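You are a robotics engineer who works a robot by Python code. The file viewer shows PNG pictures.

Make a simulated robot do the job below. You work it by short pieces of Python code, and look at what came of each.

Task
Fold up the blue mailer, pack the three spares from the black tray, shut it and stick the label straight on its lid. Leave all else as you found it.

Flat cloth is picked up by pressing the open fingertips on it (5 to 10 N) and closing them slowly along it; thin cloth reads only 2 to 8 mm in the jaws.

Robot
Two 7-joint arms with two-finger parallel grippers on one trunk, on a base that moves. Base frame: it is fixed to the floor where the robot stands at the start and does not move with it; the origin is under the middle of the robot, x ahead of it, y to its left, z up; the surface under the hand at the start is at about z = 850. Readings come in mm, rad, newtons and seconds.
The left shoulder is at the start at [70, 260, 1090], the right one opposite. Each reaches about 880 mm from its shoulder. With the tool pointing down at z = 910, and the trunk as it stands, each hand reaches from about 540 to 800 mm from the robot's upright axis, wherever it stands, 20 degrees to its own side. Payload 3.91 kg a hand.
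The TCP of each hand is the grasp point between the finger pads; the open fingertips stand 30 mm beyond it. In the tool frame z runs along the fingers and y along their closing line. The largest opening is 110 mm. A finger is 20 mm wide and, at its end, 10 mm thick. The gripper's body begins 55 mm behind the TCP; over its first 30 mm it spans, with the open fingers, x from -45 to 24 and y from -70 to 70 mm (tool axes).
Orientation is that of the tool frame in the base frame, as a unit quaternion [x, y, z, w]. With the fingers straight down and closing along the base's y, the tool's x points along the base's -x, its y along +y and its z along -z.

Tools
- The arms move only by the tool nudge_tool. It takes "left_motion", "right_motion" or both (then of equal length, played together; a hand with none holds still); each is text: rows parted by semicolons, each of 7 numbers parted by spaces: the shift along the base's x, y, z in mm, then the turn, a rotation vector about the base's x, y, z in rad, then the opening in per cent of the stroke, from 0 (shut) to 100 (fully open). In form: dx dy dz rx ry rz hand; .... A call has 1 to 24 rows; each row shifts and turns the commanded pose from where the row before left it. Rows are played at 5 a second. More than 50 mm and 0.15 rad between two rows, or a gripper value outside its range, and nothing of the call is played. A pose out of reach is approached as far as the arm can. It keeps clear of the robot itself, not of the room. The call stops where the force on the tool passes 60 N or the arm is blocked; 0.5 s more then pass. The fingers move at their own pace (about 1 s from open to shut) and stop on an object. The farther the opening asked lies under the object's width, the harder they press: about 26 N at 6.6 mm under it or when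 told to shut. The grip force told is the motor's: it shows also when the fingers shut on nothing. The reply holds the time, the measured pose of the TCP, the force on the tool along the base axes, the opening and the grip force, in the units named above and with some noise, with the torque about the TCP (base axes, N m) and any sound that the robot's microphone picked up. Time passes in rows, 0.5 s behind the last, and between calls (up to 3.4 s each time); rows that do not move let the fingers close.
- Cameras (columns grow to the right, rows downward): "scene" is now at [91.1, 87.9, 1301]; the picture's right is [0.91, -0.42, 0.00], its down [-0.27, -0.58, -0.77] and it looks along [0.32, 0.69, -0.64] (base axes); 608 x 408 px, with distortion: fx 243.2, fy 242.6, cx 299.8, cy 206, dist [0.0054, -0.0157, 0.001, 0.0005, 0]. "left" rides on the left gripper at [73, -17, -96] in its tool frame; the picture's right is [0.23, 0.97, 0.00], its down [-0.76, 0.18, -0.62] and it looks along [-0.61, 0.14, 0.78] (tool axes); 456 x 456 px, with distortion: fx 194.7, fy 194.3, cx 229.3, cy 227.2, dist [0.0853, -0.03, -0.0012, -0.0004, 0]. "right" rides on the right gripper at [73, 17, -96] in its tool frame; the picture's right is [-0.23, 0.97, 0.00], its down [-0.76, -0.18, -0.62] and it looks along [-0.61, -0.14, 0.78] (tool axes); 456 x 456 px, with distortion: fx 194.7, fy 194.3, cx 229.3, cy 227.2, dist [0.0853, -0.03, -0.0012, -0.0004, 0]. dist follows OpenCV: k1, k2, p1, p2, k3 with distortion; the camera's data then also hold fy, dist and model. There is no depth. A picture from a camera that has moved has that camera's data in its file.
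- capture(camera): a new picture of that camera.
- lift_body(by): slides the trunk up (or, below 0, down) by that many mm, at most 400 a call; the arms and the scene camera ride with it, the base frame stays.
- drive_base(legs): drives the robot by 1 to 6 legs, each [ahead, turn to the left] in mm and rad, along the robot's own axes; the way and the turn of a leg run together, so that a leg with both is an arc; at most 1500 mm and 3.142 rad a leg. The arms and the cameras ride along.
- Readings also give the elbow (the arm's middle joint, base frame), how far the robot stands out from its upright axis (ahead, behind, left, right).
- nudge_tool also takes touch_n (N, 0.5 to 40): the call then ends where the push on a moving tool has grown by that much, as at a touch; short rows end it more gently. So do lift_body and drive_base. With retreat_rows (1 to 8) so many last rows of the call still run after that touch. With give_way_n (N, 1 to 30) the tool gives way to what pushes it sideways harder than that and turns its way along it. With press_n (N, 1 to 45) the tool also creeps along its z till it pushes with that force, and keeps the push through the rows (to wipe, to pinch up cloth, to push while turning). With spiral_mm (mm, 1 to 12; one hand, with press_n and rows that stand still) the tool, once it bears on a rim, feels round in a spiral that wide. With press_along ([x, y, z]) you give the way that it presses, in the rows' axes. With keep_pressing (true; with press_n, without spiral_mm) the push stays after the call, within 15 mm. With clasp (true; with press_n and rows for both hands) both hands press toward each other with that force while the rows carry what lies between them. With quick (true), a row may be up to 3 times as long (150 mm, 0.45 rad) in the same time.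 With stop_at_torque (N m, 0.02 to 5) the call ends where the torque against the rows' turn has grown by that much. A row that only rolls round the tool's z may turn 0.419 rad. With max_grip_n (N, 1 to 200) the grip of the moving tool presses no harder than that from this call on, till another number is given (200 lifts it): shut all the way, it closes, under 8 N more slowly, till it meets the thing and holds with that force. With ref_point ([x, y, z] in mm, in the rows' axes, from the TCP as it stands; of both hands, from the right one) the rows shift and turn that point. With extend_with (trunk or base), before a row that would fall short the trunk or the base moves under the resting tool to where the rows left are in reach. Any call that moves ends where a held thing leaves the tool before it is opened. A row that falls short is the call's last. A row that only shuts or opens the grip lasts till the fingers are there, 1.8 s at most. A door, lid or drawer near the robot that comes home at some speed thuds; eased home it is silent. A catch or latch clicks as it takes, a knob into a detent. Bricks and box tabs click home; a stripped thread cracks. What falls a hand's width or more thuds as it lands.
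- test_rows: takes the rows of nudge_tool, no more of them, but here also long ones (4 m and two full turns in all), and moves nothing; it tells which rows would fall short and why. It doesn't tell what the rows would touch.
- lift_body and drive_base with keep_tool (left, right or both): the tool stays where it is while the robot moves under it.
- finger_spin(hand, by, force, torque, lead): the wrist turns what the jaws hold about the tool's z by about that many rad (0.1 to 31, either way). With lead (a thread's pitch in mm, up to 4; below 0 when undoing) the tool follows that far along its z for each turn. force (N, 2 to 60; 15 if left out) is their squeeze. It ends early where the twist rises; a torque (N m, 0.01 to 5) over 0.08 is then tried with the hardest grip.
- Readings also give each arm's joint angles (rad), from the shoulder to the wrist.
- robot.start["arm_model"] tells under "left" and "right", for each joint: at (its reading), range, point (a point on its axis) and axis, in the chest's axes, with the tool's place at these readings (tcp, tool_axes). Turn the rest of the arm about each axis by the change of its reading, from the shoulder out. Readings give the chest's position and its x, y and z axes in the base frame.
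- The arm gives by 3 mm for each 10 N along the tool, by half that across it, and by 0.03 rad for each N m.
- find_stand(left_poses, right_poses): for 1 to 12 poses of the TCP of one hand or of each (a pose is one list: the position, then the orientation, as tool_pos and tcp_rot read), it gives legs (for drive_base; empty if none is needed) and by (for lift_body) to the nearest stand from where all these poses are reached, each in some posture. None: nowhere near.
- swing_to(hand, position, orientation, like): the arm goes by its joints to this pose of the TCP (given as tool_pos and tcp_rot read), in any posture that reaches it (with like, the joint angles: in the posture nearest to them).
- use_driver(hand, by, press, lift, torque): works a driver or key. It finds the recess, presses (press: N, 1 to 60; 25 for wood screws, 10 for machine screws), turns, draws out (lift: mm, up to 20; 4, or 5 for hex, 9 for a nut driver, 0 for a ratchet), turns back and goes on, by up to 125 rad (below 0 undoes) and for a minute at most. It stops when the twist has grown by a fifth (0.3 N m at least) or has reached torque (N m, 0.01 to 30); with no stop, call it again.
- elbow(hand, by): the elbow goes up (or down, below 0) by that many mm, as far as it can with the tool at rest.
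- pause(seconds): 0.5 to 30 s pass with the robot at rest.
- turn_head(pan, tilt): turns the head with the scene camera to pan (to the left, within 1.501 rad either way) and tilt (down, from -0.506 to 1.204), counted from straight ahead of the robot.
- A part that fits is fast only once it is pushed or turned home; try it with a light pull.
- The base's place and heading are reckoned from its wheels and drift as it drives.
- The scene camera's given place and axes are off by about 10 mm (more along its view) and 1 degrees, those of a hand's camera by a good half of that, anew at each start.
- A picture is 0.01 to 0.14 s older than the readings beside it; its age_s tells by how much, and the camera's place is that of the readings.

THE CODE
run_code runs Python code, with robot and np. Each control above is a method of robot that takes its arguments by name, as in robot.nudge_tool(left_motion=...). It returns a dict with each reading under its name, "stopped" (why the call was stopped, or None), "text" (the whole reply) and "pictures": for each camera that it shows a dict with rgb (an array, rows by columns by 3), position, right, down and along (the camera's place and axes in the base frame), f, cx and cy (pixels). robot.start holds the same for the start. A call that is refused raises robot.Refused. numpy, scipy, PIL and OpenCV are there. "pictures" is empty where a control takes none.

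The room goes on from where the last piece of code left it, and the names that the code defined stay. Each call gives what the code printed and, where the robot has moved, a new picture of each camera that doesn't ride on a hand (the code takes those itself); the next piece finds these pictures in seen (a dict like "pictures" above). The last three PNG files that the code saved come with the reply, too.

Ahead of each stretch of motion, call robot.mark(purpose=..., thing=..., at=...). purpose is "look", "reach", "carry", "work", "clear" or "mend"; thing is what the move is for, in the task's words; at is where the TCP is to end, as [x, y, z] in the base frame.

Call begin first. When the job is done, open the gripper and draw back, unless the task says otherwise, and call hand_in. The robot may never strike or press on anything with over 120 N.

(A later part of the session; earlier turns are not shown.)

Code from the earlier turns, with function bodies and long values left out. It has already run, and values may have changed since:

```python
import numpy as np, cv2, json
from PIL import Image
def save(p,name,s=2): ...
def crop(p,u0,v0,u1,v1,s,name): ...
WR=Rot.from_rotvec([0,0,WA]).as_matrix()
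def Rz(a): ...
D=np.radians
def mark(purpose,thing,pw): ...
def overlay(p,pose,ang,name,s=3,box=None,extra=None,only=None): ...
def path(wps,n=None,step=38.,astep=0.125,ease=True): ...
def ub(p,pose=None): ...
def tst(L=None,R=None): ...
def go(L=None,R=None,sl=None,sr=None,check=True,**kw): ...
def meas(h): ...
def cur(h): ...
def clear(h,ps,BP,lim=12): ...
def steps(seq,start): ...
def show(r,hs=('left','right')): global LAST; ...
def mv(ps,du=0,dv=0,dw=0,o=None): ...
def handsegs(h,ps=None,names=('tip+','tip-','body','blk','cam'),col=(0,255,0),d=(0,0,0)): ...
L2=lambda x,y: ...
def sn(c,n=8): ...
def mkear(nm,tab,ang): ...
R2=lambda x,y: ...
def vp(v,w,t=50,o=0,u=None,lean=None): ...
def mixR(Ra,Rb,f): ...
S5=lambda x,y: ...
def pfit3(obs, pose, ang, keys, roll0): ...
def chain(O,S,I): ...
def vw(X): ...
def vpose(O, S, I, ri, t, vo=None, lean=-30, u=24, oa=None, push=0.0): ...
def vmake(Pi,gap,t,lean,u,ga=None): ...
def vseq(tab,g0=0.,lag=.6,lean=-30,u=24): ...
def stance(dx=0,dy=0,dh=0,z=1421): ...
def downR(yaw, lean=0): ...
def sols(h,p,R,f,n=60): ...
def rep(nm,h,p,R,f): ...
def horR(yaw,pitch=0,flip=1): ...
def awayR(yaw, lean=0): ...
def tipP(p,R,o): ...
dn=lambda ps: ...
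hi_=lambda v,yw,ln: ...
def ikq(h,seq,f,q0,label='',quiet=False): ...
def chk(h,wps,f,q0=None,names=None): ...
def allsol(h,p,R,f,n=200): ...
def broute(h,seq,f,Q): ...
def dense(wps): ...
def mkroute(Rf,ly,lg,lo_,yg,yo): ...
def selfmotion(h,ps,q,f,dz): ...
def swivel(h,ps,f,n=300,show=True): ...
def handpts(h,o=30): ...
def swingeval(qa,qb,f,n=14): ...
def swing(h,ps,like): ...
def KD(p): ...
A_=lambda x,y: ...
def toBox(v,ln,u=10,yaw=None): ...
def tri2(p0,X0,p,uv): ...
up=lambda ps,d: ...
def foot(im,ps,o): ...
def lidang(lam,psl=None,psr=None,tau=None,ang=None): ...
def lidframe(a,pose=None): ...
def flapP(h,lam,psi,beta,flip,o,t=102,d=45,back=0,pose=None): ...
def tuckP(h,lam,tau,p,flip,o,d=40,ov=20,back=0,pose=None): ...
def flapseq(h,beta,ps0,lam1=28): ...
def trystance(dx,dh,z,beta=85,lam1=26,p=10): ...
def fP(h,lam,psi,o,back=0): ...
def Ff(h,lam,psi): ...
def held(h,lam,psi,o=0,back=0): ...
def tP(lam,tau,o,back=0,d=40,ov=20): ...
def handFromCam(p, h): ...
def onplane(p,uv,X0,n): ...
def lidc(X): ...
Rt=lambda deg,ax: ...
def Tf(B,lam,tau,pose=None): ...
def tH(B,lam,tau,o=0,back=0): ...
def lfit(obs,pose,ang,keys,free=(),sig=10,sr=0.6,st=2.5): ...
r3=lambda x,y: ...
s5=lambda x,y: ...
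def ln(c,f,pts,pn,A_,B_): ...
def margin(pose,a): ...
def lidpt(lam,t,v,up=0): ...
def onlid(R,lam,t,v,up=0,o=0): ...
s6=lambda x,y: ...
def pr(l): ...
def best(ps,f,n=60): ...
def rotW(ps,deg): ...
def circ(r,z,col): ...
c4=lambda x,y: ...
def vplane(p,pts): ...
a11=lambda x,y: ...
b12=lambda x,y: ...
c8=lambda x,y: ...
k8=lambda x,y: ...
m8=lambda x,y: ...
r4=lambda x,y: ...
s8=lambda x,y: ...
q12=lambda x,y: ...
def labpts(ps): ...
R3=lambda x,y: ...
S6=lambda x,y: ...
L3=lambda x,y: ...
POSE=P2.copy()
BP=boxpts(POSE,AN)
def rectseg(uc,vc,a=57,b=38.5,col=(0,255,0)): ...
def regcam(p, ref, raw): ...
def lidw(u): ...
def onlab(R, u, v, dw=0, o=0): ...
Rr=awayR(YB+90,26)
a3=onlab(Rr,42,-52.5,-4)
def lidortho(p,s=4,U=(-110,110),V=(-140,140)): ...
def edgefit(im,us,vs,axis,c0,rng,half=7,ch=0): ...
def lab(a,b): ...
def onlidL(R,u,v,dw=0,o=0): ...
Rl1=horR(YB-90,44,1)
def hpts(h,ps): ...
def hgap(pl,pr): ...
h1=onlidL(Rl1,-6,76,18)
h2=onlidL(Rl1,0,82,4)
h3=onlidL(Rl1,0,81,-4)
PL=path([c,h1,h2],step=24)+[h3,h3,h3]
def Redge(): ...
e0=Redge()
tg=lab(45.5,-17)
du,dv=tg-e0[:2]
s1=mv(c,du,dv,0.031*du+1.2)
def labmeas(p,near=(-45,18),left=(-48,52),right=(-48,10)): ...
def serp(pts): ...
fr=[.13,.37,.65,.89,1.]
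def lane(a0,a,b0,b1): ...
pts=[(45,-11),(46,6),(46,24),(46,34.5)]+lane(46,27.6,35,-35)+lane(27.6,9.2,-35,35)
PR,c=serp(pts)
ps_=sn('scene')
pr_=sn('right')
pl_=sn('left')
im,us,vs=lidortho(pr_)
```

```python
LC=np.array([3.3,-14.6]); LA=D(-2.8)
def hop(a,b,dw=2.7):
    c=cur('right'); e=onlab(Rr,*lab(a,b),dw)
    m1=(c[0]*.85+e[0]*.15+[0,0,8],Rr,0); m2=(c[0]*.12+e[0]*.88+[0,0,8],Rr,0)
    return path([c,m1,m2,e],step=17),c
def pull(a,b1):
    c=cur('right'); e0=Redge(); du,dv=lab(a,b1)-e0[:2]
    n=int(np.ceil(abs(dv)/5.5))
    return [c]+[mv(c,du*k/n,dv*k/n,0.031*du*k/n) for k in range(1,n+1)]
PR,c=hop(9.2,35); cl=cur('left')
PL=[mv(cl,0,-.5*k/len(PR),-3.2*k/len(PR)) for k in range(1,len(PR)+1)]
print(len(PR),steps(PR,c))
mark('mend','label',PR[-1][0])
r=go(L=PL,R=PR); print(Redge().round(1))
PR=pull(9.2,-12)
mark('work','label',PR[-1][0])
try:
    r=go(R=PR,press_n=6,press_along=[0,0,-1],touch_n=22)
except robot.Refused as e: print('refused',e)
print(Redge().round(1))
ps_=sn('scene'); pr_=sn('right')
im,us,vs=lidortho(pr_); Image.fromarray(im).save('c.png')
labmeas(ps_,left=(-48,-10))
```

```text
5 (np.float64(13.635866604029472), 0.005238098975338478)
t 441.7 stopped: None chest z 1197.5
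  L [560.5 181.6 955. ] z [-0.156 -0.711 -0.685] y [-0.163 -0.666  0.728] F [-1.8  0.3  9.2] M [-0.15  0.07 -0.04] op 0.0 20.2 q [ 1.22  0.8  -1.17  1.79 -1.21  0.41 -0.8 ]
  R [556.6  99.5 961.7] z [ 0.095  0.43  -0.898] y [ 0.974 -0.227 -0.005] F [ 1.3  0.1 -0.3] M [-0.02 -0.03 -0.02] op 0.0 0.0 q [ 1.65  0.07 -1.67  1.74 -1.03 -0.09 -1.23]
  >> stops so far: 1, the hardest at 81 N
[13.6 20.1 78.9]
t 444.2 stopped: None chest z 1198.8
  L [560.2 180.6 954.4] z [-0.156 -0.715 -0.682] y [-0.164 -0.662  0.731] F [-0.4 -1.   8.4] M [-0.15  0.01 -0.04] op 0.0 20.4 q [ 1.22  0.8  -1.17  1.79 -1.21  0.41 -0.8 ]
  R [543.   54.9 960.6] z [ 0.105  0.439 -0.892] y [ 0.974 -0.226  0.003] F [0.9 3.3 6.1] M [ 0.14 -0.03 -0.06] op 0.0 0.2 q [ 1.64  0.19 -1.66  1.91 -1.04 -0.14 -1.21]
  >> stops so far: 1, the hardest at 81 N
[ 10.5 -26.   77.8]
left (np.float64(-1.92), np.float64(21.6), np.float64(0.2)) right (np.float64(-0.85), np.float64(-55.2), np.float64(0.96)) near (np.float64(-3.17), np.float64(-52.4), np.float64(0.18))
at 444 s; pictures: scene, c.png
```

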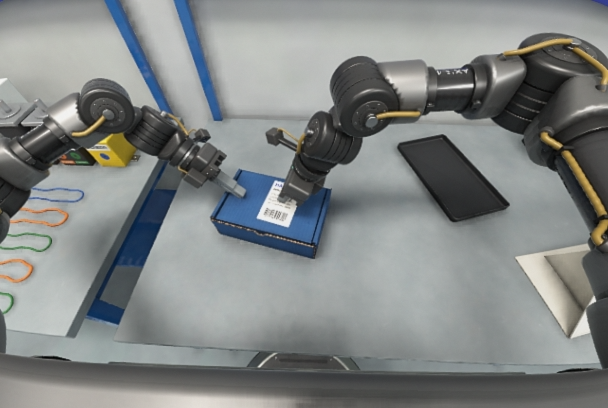

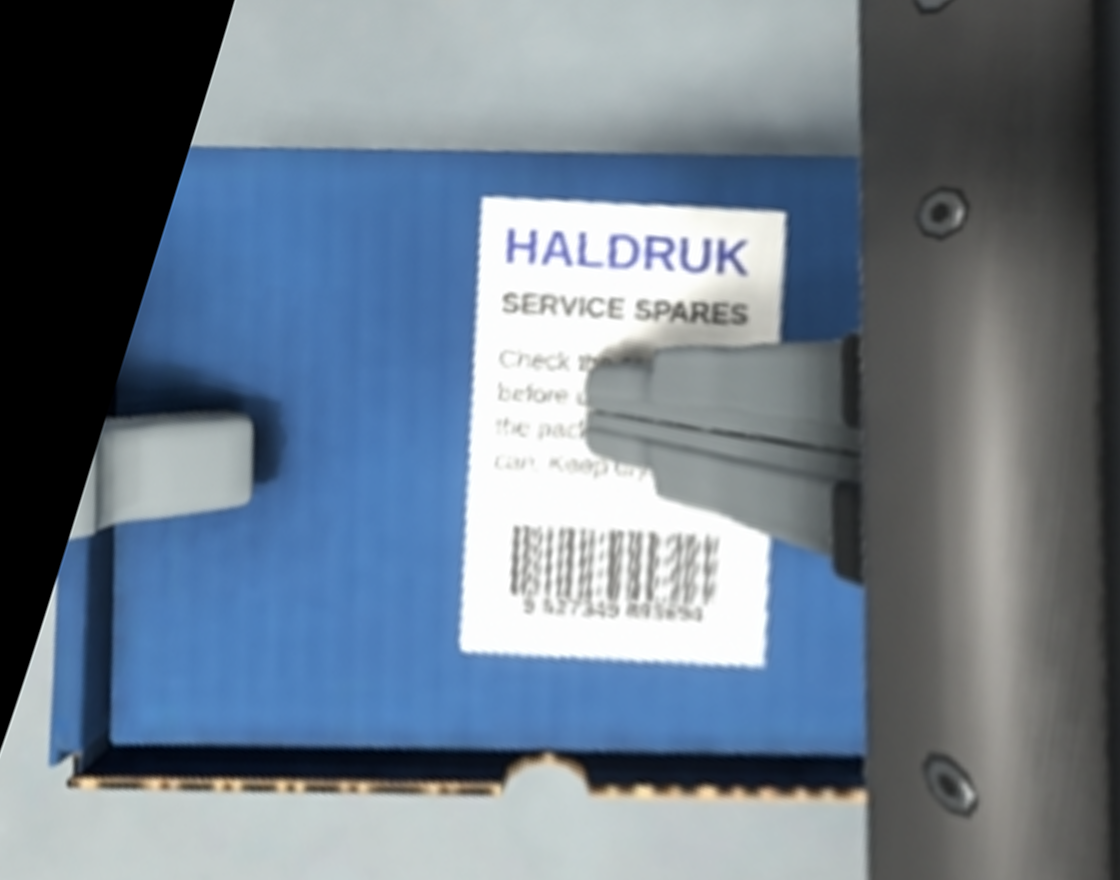

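```python
LC=np.array([3.3,-15.3]); LA=D(-2.9)
for a in(-9.2,-27.8,-46.5):
    PR,c=hop(a,35,2.4)
    mark('reach','label',PR[-1][0]); r=go(R=PR); print(Redge().round(1))
    if r['stopped']: break
    PR=pull(a,-36)
    mark('work','label',PR[-1][0]); r=go(R=PR,press_n=6,press_along=[0,0,-1],touch_n=22); print(Redge().round(1))
    if r['stopped']: break
ps_=sn('scene'); pr_=sn('right'); pl_=sn('left')
im,us,vs=lidortho(pr_); Image.fromarray(im).save('c.png')
overlay(ps_,None,None,'a.png',s=6,box=(200,130,380,270)); save(pl_,'b.png')
```

```text
t 445.6 stopped: None chest z 1198.9
  L [560.3 180.6 954.5] z [-0.155 -0.714 -0.683] y [-0.163 -0.664  0.73 ] F [-1.6 -1.4  9.5] M [-0.18  0.08 -0.01] op 0.0 20.2 q [ 1.22  0.8  -1.17  1.79 -1.21  0.41 -0.8 ]
  R [540.2 102.5 960.9] z [ 0.096  0.422 -0.902] y [ 0.973 -0.229 -0.003] F [ 0.1 -0.3  0.5] M [-0.    0.02 -0.01] op 0.0 0.1 q [ 1.65  0.05 -1.66  1.78 -1.06 -0.12 -1.18]
  >> stops so far: 1, the hardest at 81 N
[-3.  19.1 78. ]
t 449.2 stopped: None chest z 1198.8
  L [560.2 180.3 954.4] z [-0.156 -0.715 -0.682] y [-0.164 -0.662  0.731] F [-0.4 -2.7  9.3] M [-0.27  0.05 -0.03] op 0.0 20.2 q [ 1.22  0.8  -1.17  1.79 -1.21  0.41 -0.8 ]
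  R [519.7  37.5 960.7] z [ 0.101  0.428 -0.898] y [ 0.974 -0.228  0.   ] F [1.2 3.2 5.7] M [ 0.17 -0.06  0.02] op 0.0 0.5 q [ 1.64  0.23 -1.66  2.02 -1.07 -0.17 -1.13]
  >> stops so far: 1, the hardest at 81 N
[ -8.5 -48.5  77.9]
t 450.9 stopped: None chest z 1198.9
  L [560.3 180.2 954.5] z [-0.153 -0.715 -0.682] y [-0.163 -0.662  0.731] F [-1.2 -1.   8.8] M [-0.1   0.08 -0.06] op 0.0 20.1 q [ 1.22  0.8  -1.17  1.79 -1.21  0.41 -0.8 ]
  R [521.8 104.8 960.2] z [ 0.093  0.42  -0.903] y [ 0.974 -0.227 -0.006] F [-0.  -1.6  3.6] M [-0.06  0.01 -0.02] op 0.0 0.7 q [ 1.64  0.04 -1.65  1.84 -1.08 -0.15 -1.12]
  >> stops so far: 1, the hardest at 81 N
[-21.6  17.2  77.3]
t 454.2 stopped: None chest z 1198.8
  L [560.2 180.1 954.4] z [-0.158 -0.714 -0.682] y [-0.164 -0.662  0.731] F [-0.7 -1.9  8.3] M [-0.24  0.06 -0.03] op 0.0 20.0 q [ 1.22  0.8  -1.17  1.79 -1.21  0.41 -0.8 ]
  R [502.3  43.9 959.7] z [ 0.1    0.43  -0.897] y [ 0.974 -0.227 -0.001] F [1.1 3.9 5.6] M [ 0.1  -0.04  0.01] op 0.0 0.0 q [ 1.63  0.2  -1.64  2.06 -1.09 -0.2  -1.07]
  >> stops so far: 1, the hardest at 81 N
[-26.9 -46.1  76.9]
t 456.0 stopped: None chest z 1198.9
  L [560.3 180.1 954.4] z [-0.154 -0.714 -0.683] y [-0.165 -0.663  0.73 ] F [-1.1 -1.8  9. ] M [-0.16  0.06 -0.03] op 0.0 20.6 q [ 1.22  0.8  -1.17  1.79 -1.21  0.41 -0.8 ]
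  R [503.5 110.9 960.2] z [ 0.099  0.419 -0.903] y [ 0.974 -0.226  0.002] F [-0.6 -0.6  1.5] M [-0.05  0.01 -0.04] op 0.0 0.0 q [ 1.64  0.02 -1.64  1.88 -1.1  -0.19 -1.06]
  >> stops so far: 1, the hardest at 81 N
[-40.5  19.1  77.3]
t 459.4 stopped: None chest z 1198.9
  L [560.9 180.3 956.1] z [-0.156 -0.714 -0.683] y [-0.165 -0.663  0.73 ] F [-1.3 -4.3  9. ] M [-0.21  0.04 -0.02] op 0.0 20.7 q [ 1.22  0.8  -1.17  1.79 -1.21  0.41 -0.8 ]
  R [482.6  49.  960.1] z [ 0.095  0.433 -0.897] y [ 0.975 -0.22  -0.003] F [0.8 3.6 6.4] M [ 0.13 -0.05  0.  ] op 0.0 0.1 q [ 1.63  0.18 -1.63  2.11 -1.11 -0.23 -1.01]
  >> stops so far: 1, the hardest at 81 N
[-47.3 -45.4  77.3]
at 459 s; pictures: scene, c.png, a.png, b.png
```

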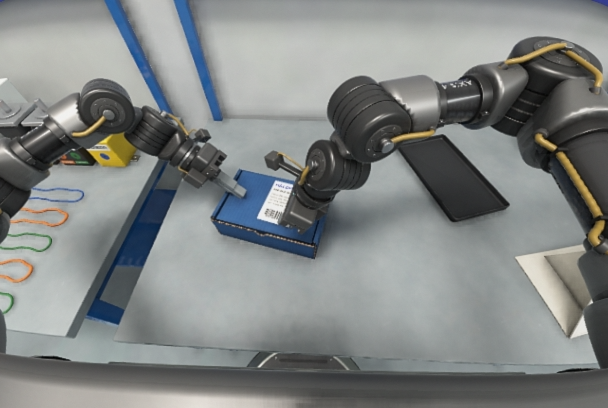

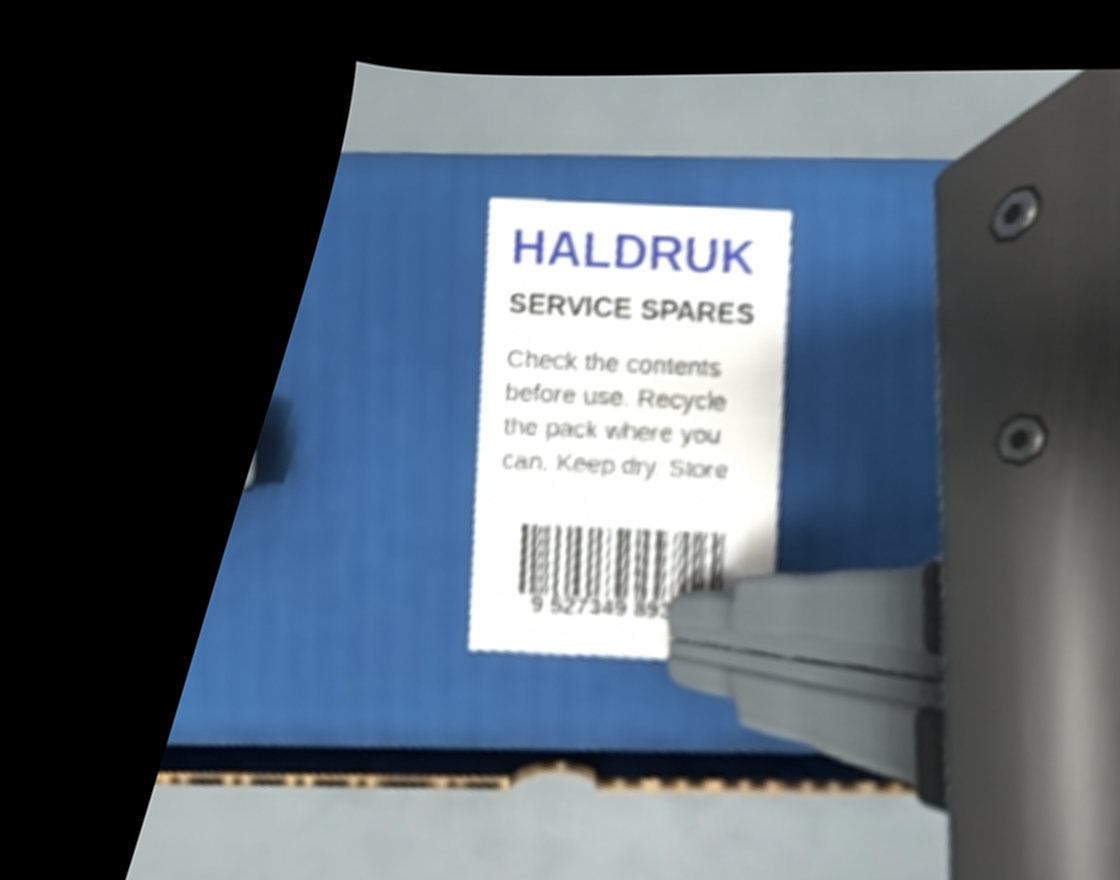

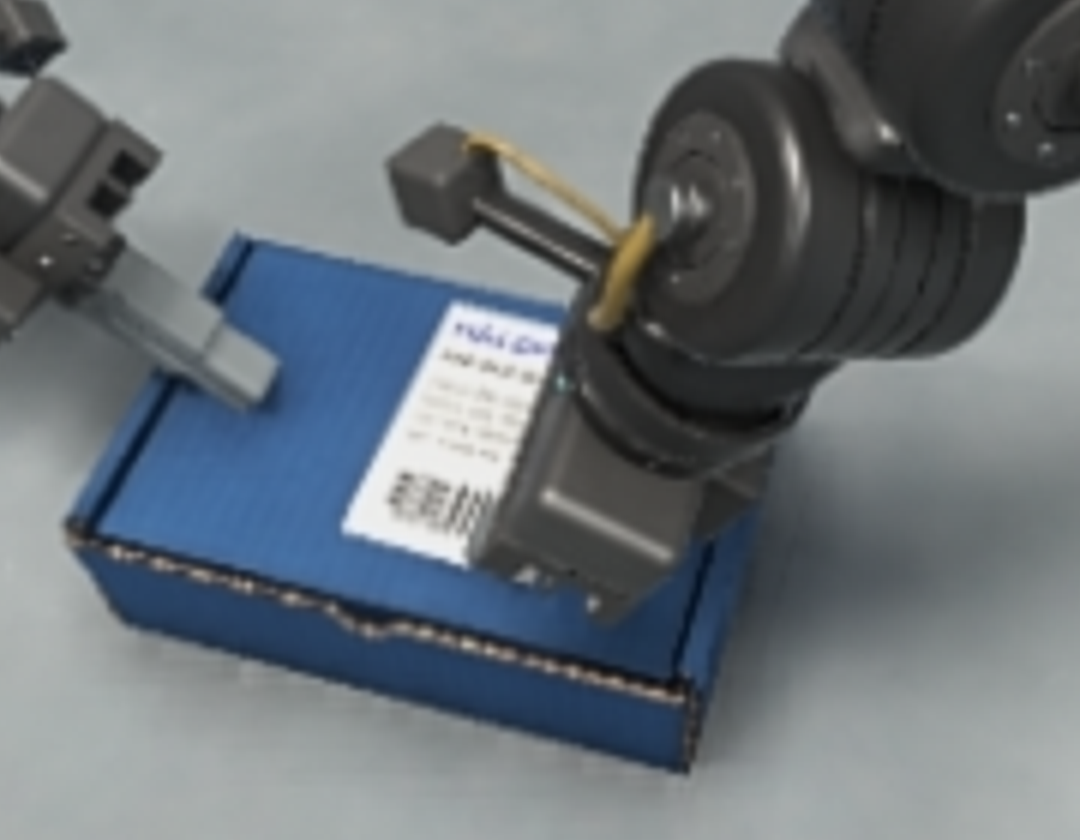

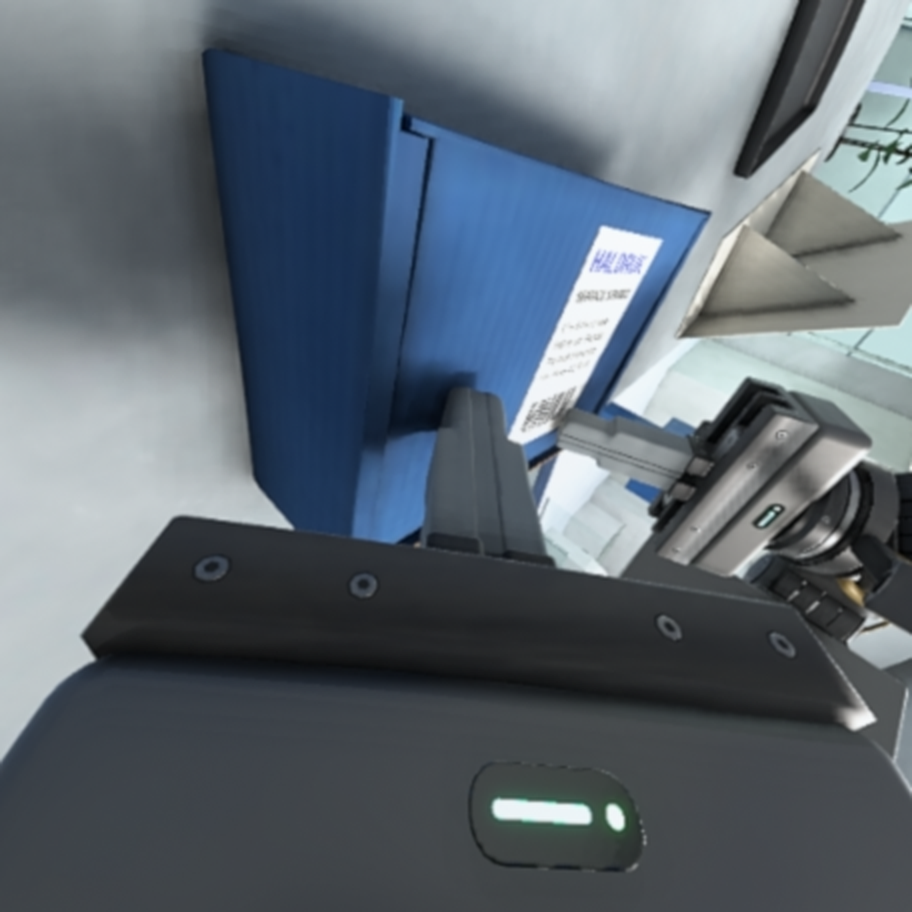

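```python
c=cur('right'); e0=Redge()
W_=np.array([e0[:2],[-45.5,-50.5],[-40,-52.3],[-25,-52.8],[0,-53.8],[18,-54.4]])
s=np.r_[0,np.cumsum(np.linalg.norm(np.diff(W_,axis=0),axis=1))]
n=int(np.ceil(s[-1]/5.2)); Q=np.c_[np.interp(np.linspace(0,s[-1],n+1)[1:],s,W_[:,0]),np.interp(np.linspace(0,s[-1],n+1)[1:],s,W_[:,1])]-e0[:2]
PR=[mv(c,du,dv,0.02*du) for du,dv in Q]
mark('work','label',PR[-1][0]); r=go(R=PR,press_n=6,press_along=[0,0,-1],touch_n=22); print(Redge().round(1))
ps_=sn('scene'); pr_=sn('right'); pl_=sn('left')
im,us,vs=lidortho(pr_); Image.fromarray(im).save('c.png')
crop(pl_,230,90,370,250,6,'b.png')
```

```text
t 462.6 stopped: None chest z 1198.8
  L [561.2 180.9 955.3] z [-0.152 -0.71  -0.688] y [-0.165 -0.668  0.726] F [0.7 0.6 7. ] M [-0.1  -0.02  0.06] op 0.0 20.1 q [ 1.22  0.8  -1.17  1.79 -1.21  0.4  -0.8 ]
  R [543.2  23.4 960.2] z [ 0.084  0.423 -0.902] y [ 0.976 -0.216 -0.01 ] F [-3.7 -0.9  5.2] M [0.04 0.1  0.02] op 0.0 0.1 q [ 1.62  0.27 -1.63  1.95 -1.09 -0.11 -1.24]
  >> stops so far: 1, the hardest at 81 N
[ 17.2 -57.4  77.3]
at 463 s; pictures: scene, c.png, b.png
```

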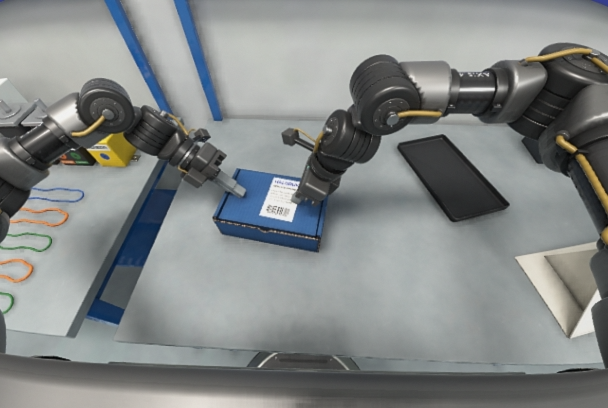

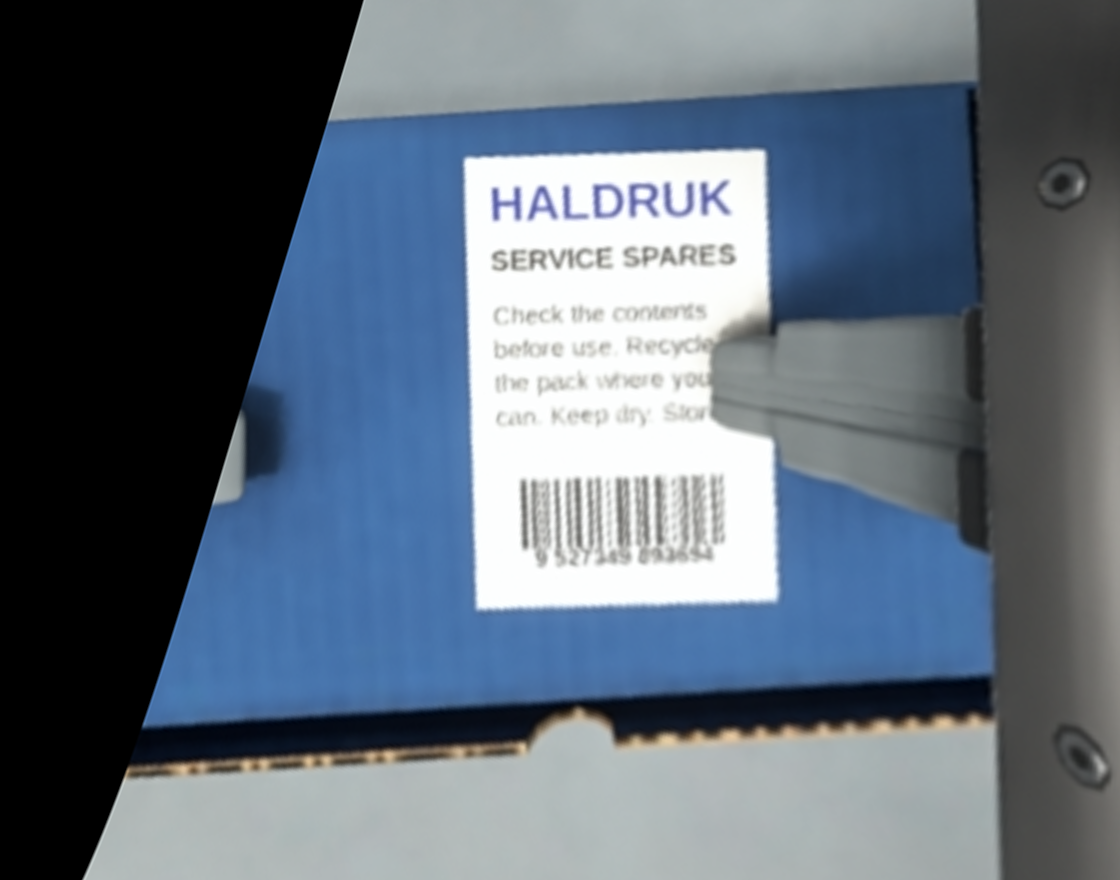

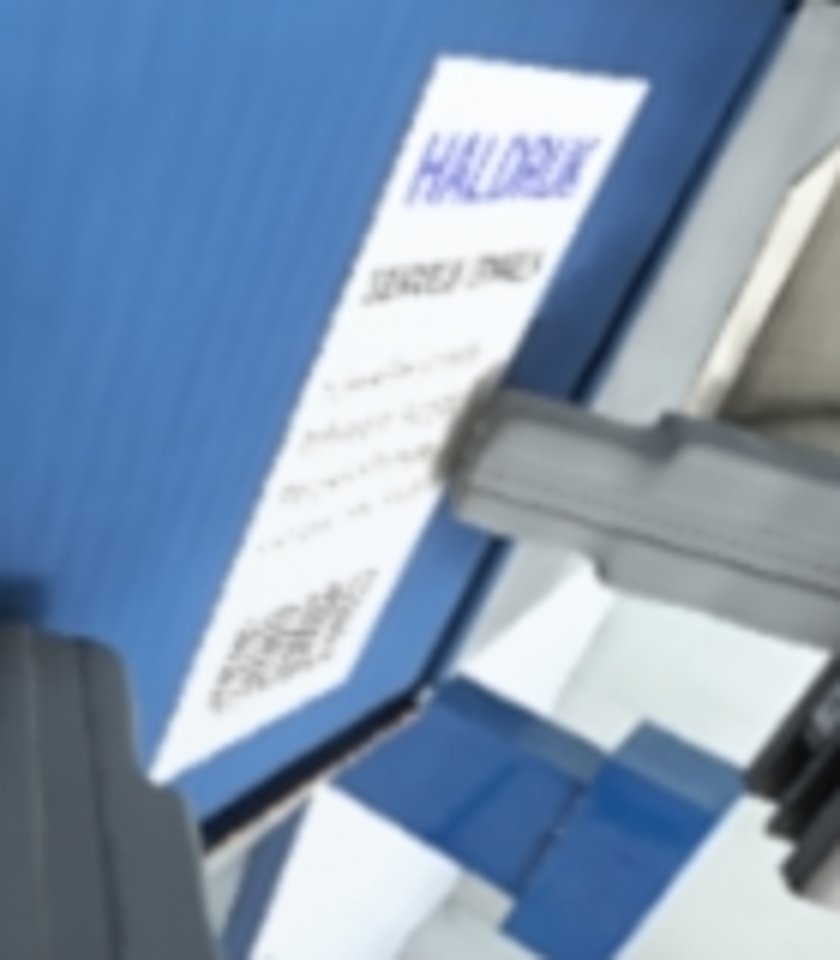

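```python
cl=cur('left'); cr=cur('right')
wl=[cl,mv(cl,0,6,25,0),mv(cl,-12,35,85,40),mv(cl,-30,75,135,100)]
wr=[cr,mv(cr,0,-5,25,0),mv(cr,-10,-40,80,50),mv(cr,-25,-95,125,100)]
PL=path(wl,n=9); PR=path(wr,n=9)
PL+= [PL[-1]]; PR+=[PR[-1]]
print(steps(PL,cl),steps(PR,cr),tst(L=PL,R=PR))
for a,b in zip(PL[1:5],PR[1:5]): print(round(a[2]),clear('left',a,BP),'|',round(b[2]),clear('right',b,BP))
mark('clear','blue mailer',PR[-1][0])
r=go(L=PL,R=PR)
ps_=sn('scene'); pr_=sn('right'); pl_=sn('left')
save(ps_,'a.png',3); save(pl_,'b.png'); save(pr_,'c.png')
```

```text
(np.float64(20.96713774815222), 3.647839435752219e-17) (np.float64(21.92921334387389), 1.1211380294538965e-16) every row is in reach
4 table 105(tip-)  | 6 table 109(tip+) 
16 table 119(tip-)  | 22 table 127(tip+) 
28 table 132(tip-)  | 38 table 145(tip+) 
40 table 145(tip-)  | 53 table 160(tip+) 
t 464.9 stopped: None chest z 1196.1
  L [ 547.7  260.6 1087.5] z [-0.156 -0.707 -0.69 ] y [-0.161 -0.671  0.724] F [ 0.2 -0.3 -0.1] M [0.02 0.   0.02] op 109.6 0.0 q [ 1.66  1.   -1.38  1.83 -1.24  0.74 -0.74]
  R [ 499.8  -63.2 1083.1] z [ 0.094  0.419 -0.903] y [ 0.975 -0.222 -0.002] F [-0.3  0.2  0.5] M [-0.01 -0.03  0.  ] op 109.4 0.0 q [ 1.87  0.51 -1.46  2.26 -1.2   0.16 -1.02]
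  >> stops so far: 1, the hardest at 81 N
at 465 s; pictures: scene, a.png, b.png, c.png
```

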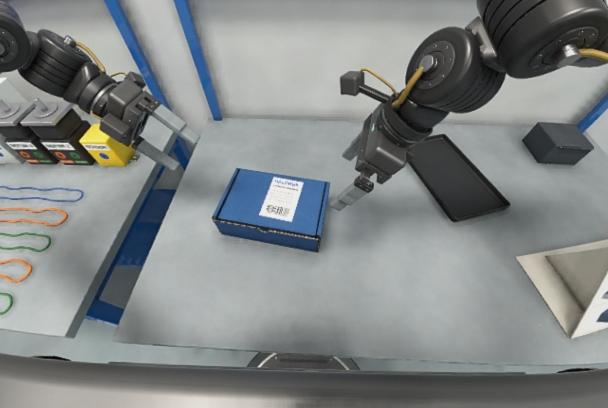

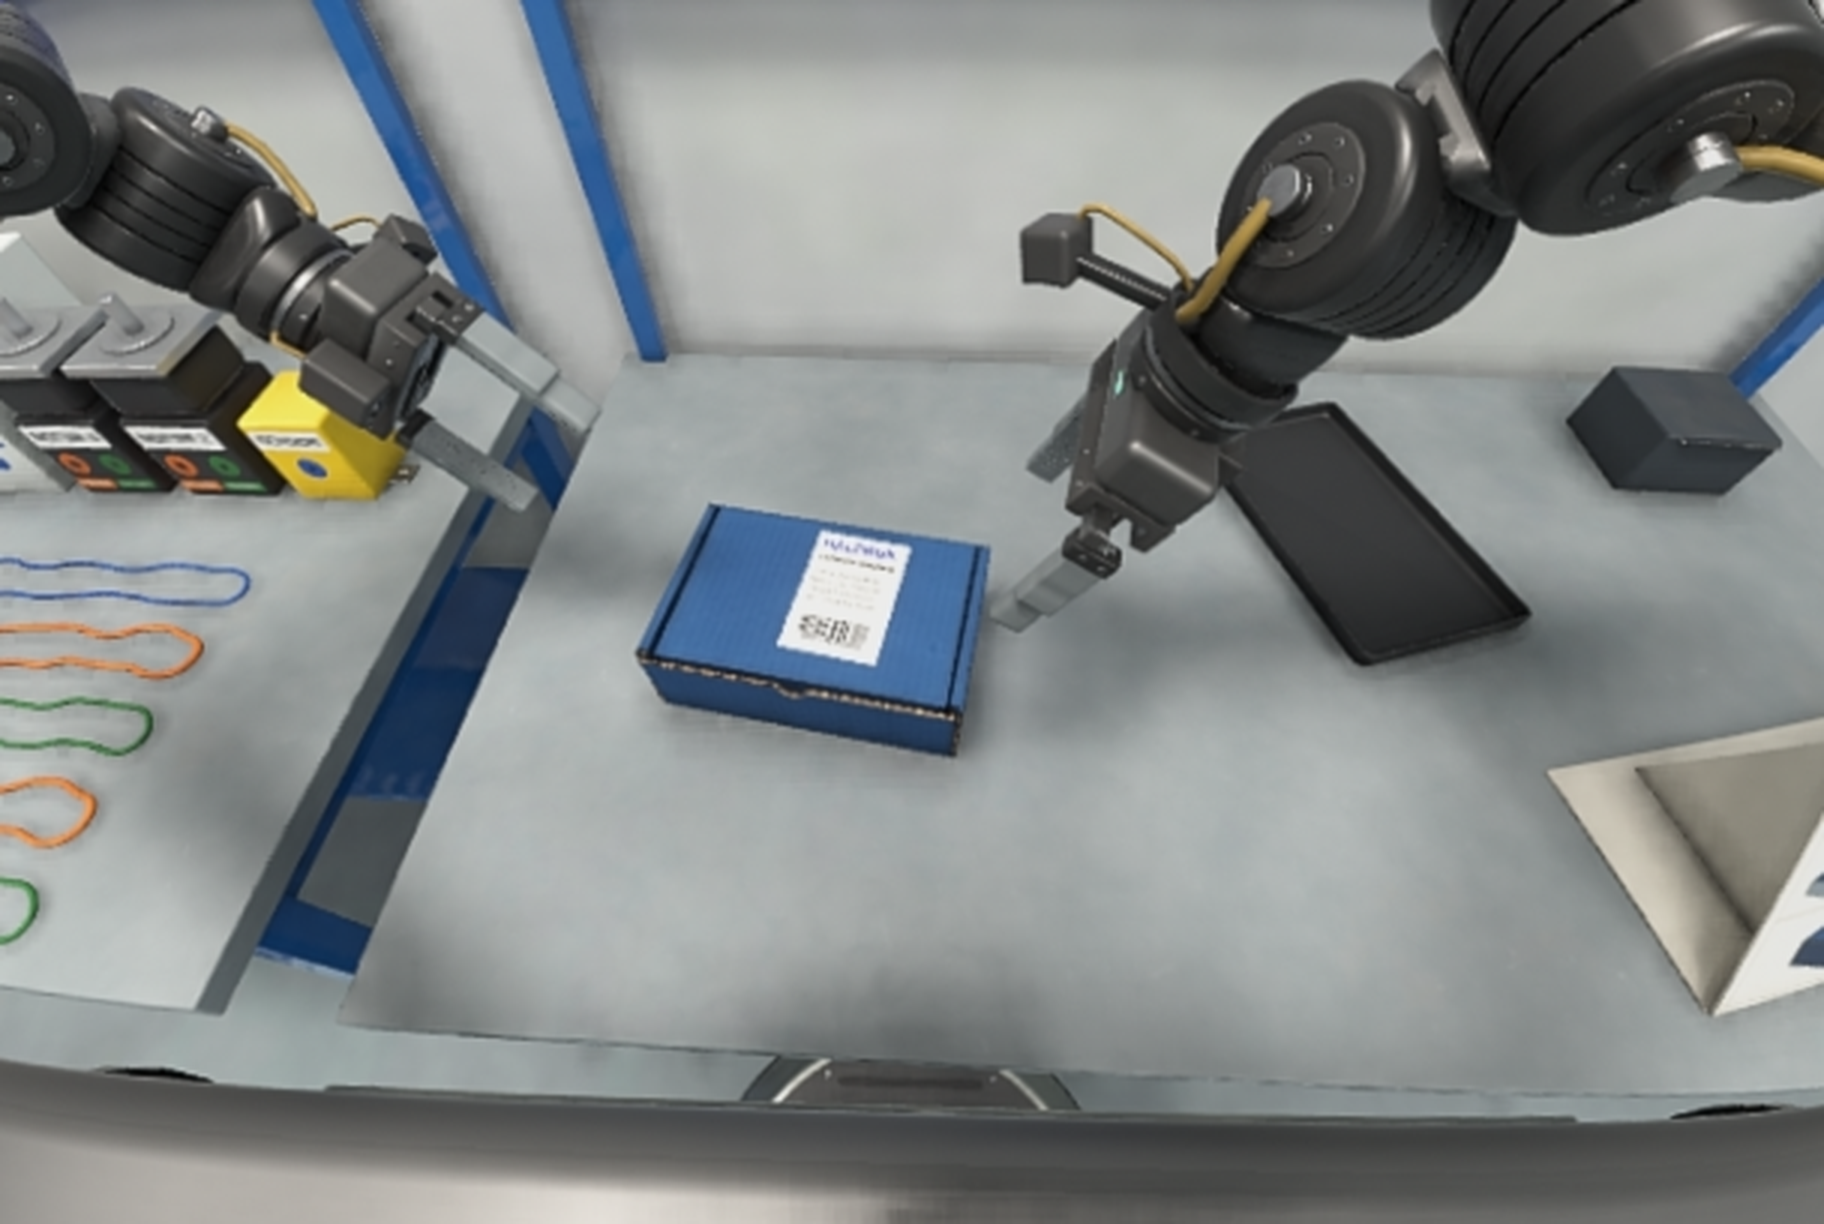

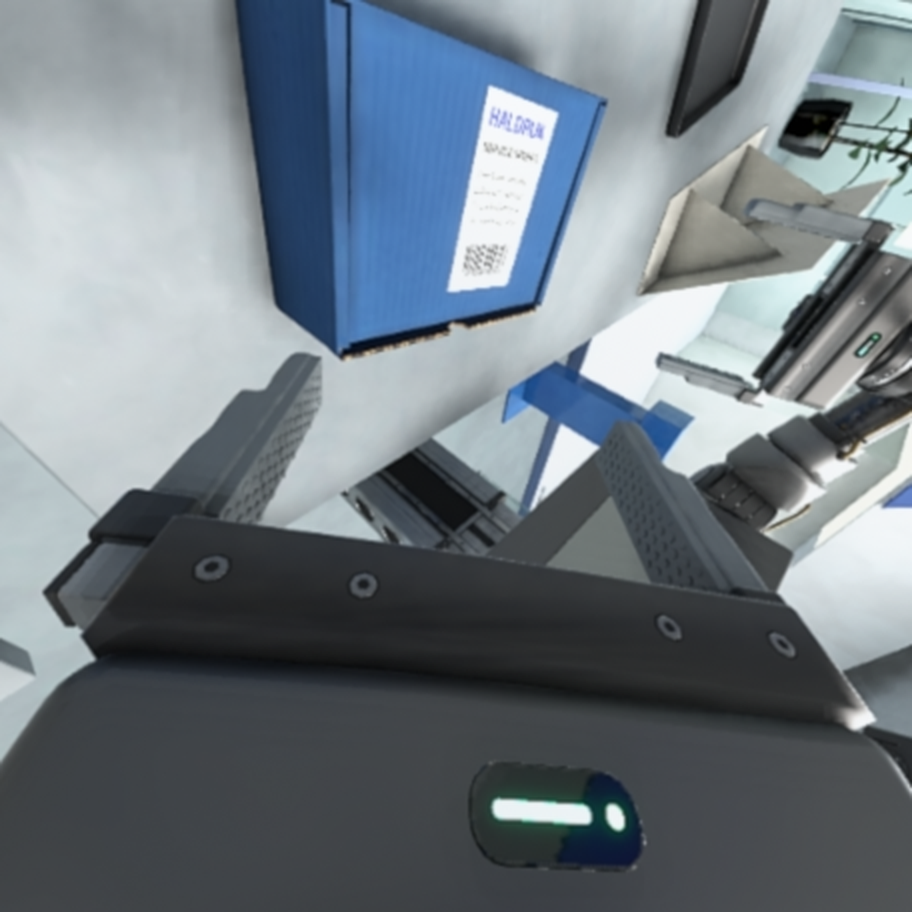

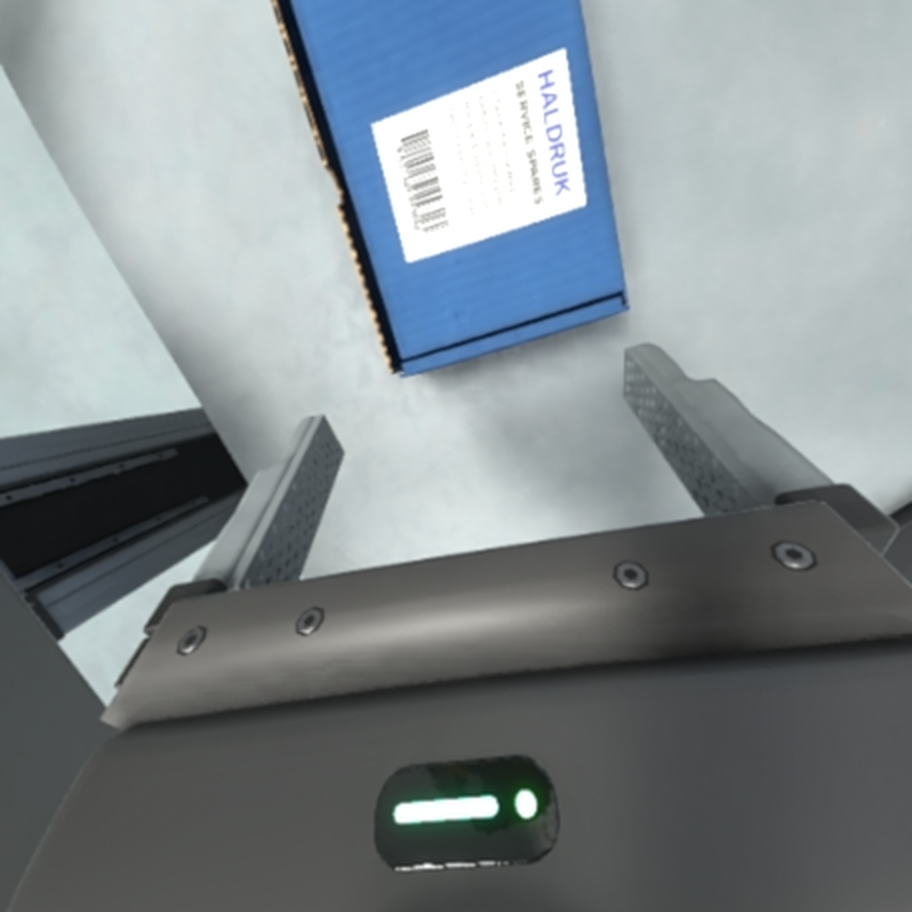

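```python
r=robot.pause(seconds=3); show(r)
ps2=sn('scene'); pr2=sn('right'); pl2=sn('left')
print('change',np.abs(ps2['rgb'].astype(float)-ps_['rgb'])[160:260,205:335].mean())
POSE0=np.array(POSE).copy()
POSE=POSE0.copy(); POSE[3]+=D(3.3); POSE[:2]+=(Rz(POSE0[3])@np.array([10.,0,0]))[:2]
for nm,p,f in(('scene',ps2,'a.png'),('right',pr2,'b.png')):
    im,us,vs=lidortho(p); Image.fromarray(im).save(f)
    print(nm,'label L',edgefit(im,us,vs,'u',22,(-45,50)),'R',edgefit(im,us,vs,'u',-54,(-45,50)),'near',edgefit(im,us,vs,'v',-53,(-45,15)),'far',edgefit(im,us,vs,'v',60,(-45,15),half=6))
    print('   lid back',edgefit(im,us,vs,'v',73,(-95,45),half=5),'front',edgefit(im,us,vs,'v',-76,(-95,-20),half=4,ch=2))
crop(pl2,100,0,320,200,5,'c.png')
```

```text
t 467.9 stopped: None chest z 1196.2
  L [ 548.3  260.6 1086.6] z [-0.156 -0.707 -0.69 ] y [-0.161 -0.671  0.724] F [ 0.4 -0.3 -0.6] M [0.   0.01 0.  ] op 109.6 0.0 q [ 1.66  1.   -1.38  1.83 -1.24  0.74 -0.74]
  R [ 499.8  -63.7 1082.6] z [ 0.09   0.419 -0.904] y [ 0.975 -0.221 -0.006] F [ 0.3 -0.2 -0.1] M [-0.   -0.03 -0.01] op 109.4 0.0 q [ 1.87  0.51 -1.46  2.26 -1.19  0.16 -1.03]
  >> stops so far: 1, the hardest at 81 N
change 1.3636923076923078
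scene label L (np.float64(-1.49), np.float64(20.9), np.float64(0.26)) R (np.float64(-1.98), np.float64(-55.8), np.float64(0.25)) near (np.float64(-1.63), np.float64(-51.5), np.float64(0.27)) far (np.float64(-1.21), np.float64(62.8), np.float64(0.3))
   lid back (np.float64(0.34), np.float64(74.2), np.float64(0.35)) front (np.float64(0.09), np.float64(-75.9), np.float64(0.29))
right label L (np.float64(-1.64), np.float64(22.1), np.float64(0.07)) R (np.float64(-1.57), np.float64(-54.3), np.float64(0.08)) near (np.float64(-1.53), np.float64(-55.2), np.float64(0.1)) far (np.float64(-1.61), np.float64(59.2), np.float64(0.11))
   lid back (np.float64(nan), np.float64(nan), np.float64(nan)) front (np.float64(0.16), np.float64(-78.6), np.float64(0.09))
at 468 s; pictures: scene, a.png, b.png, c.png
```

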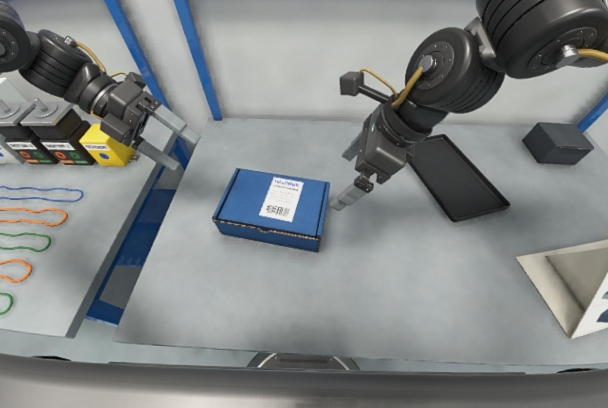

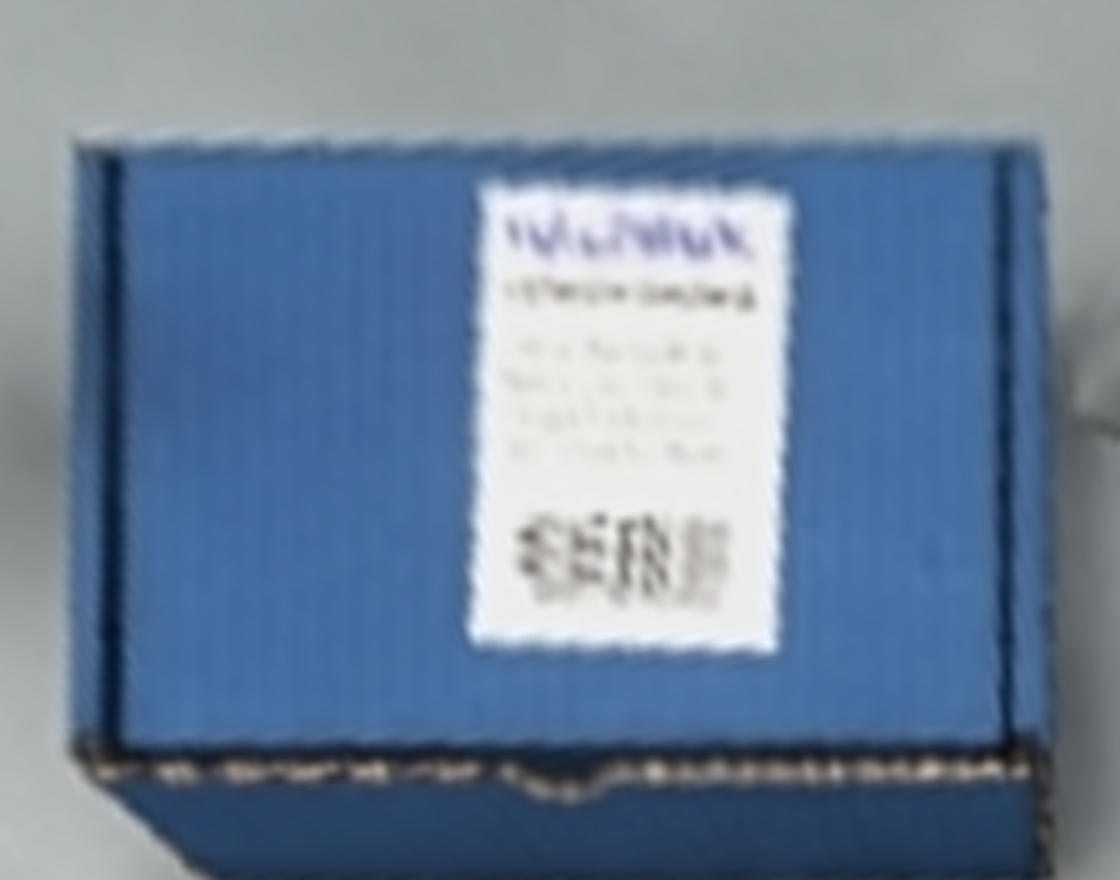

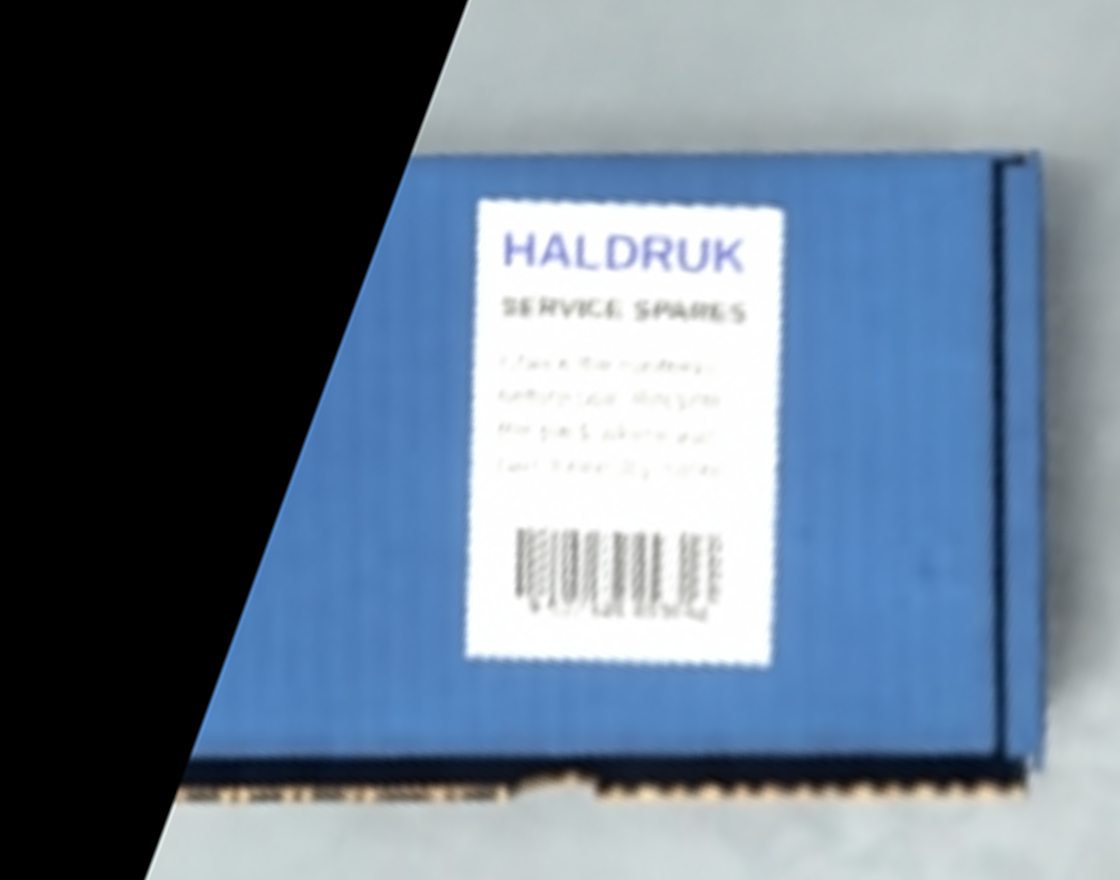

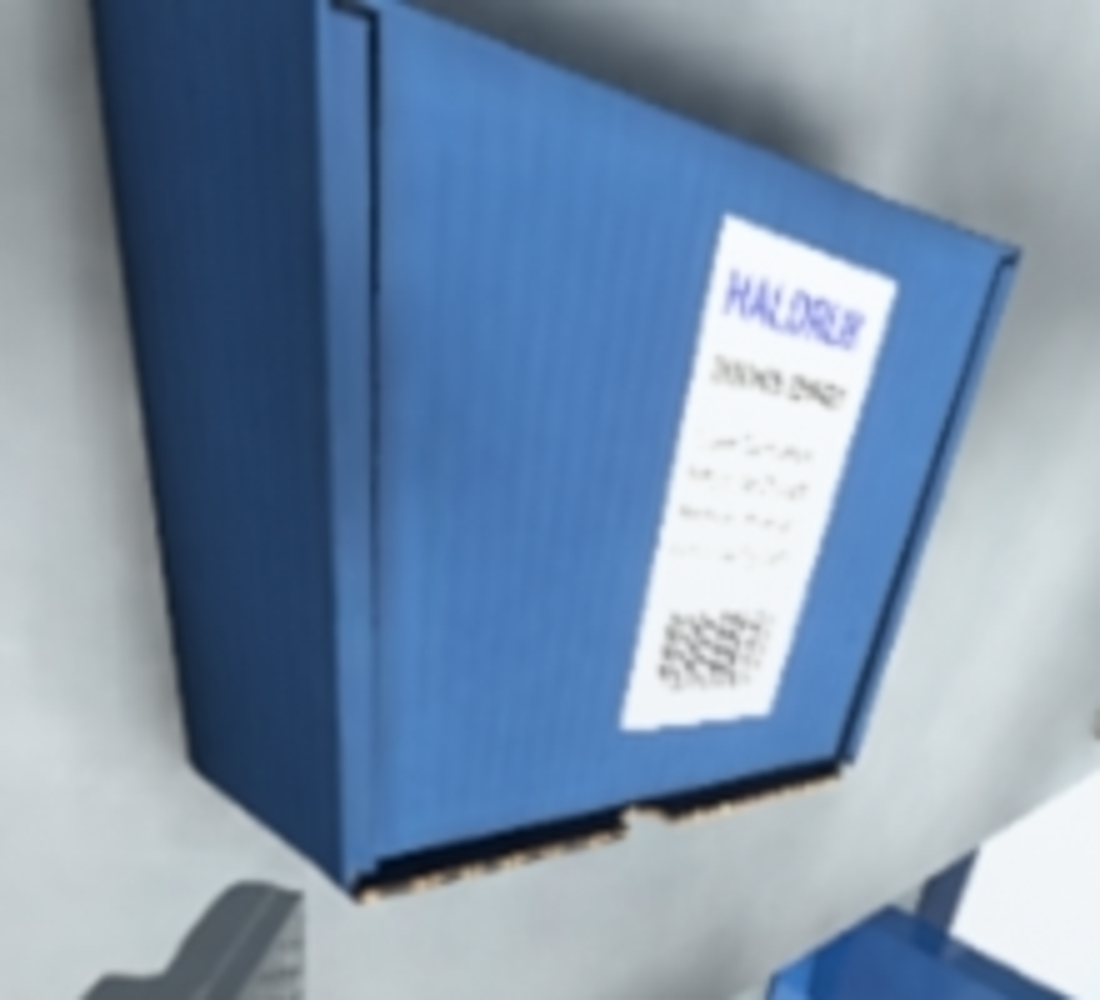

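Request:
hand_in()

```text
Handed in.
```

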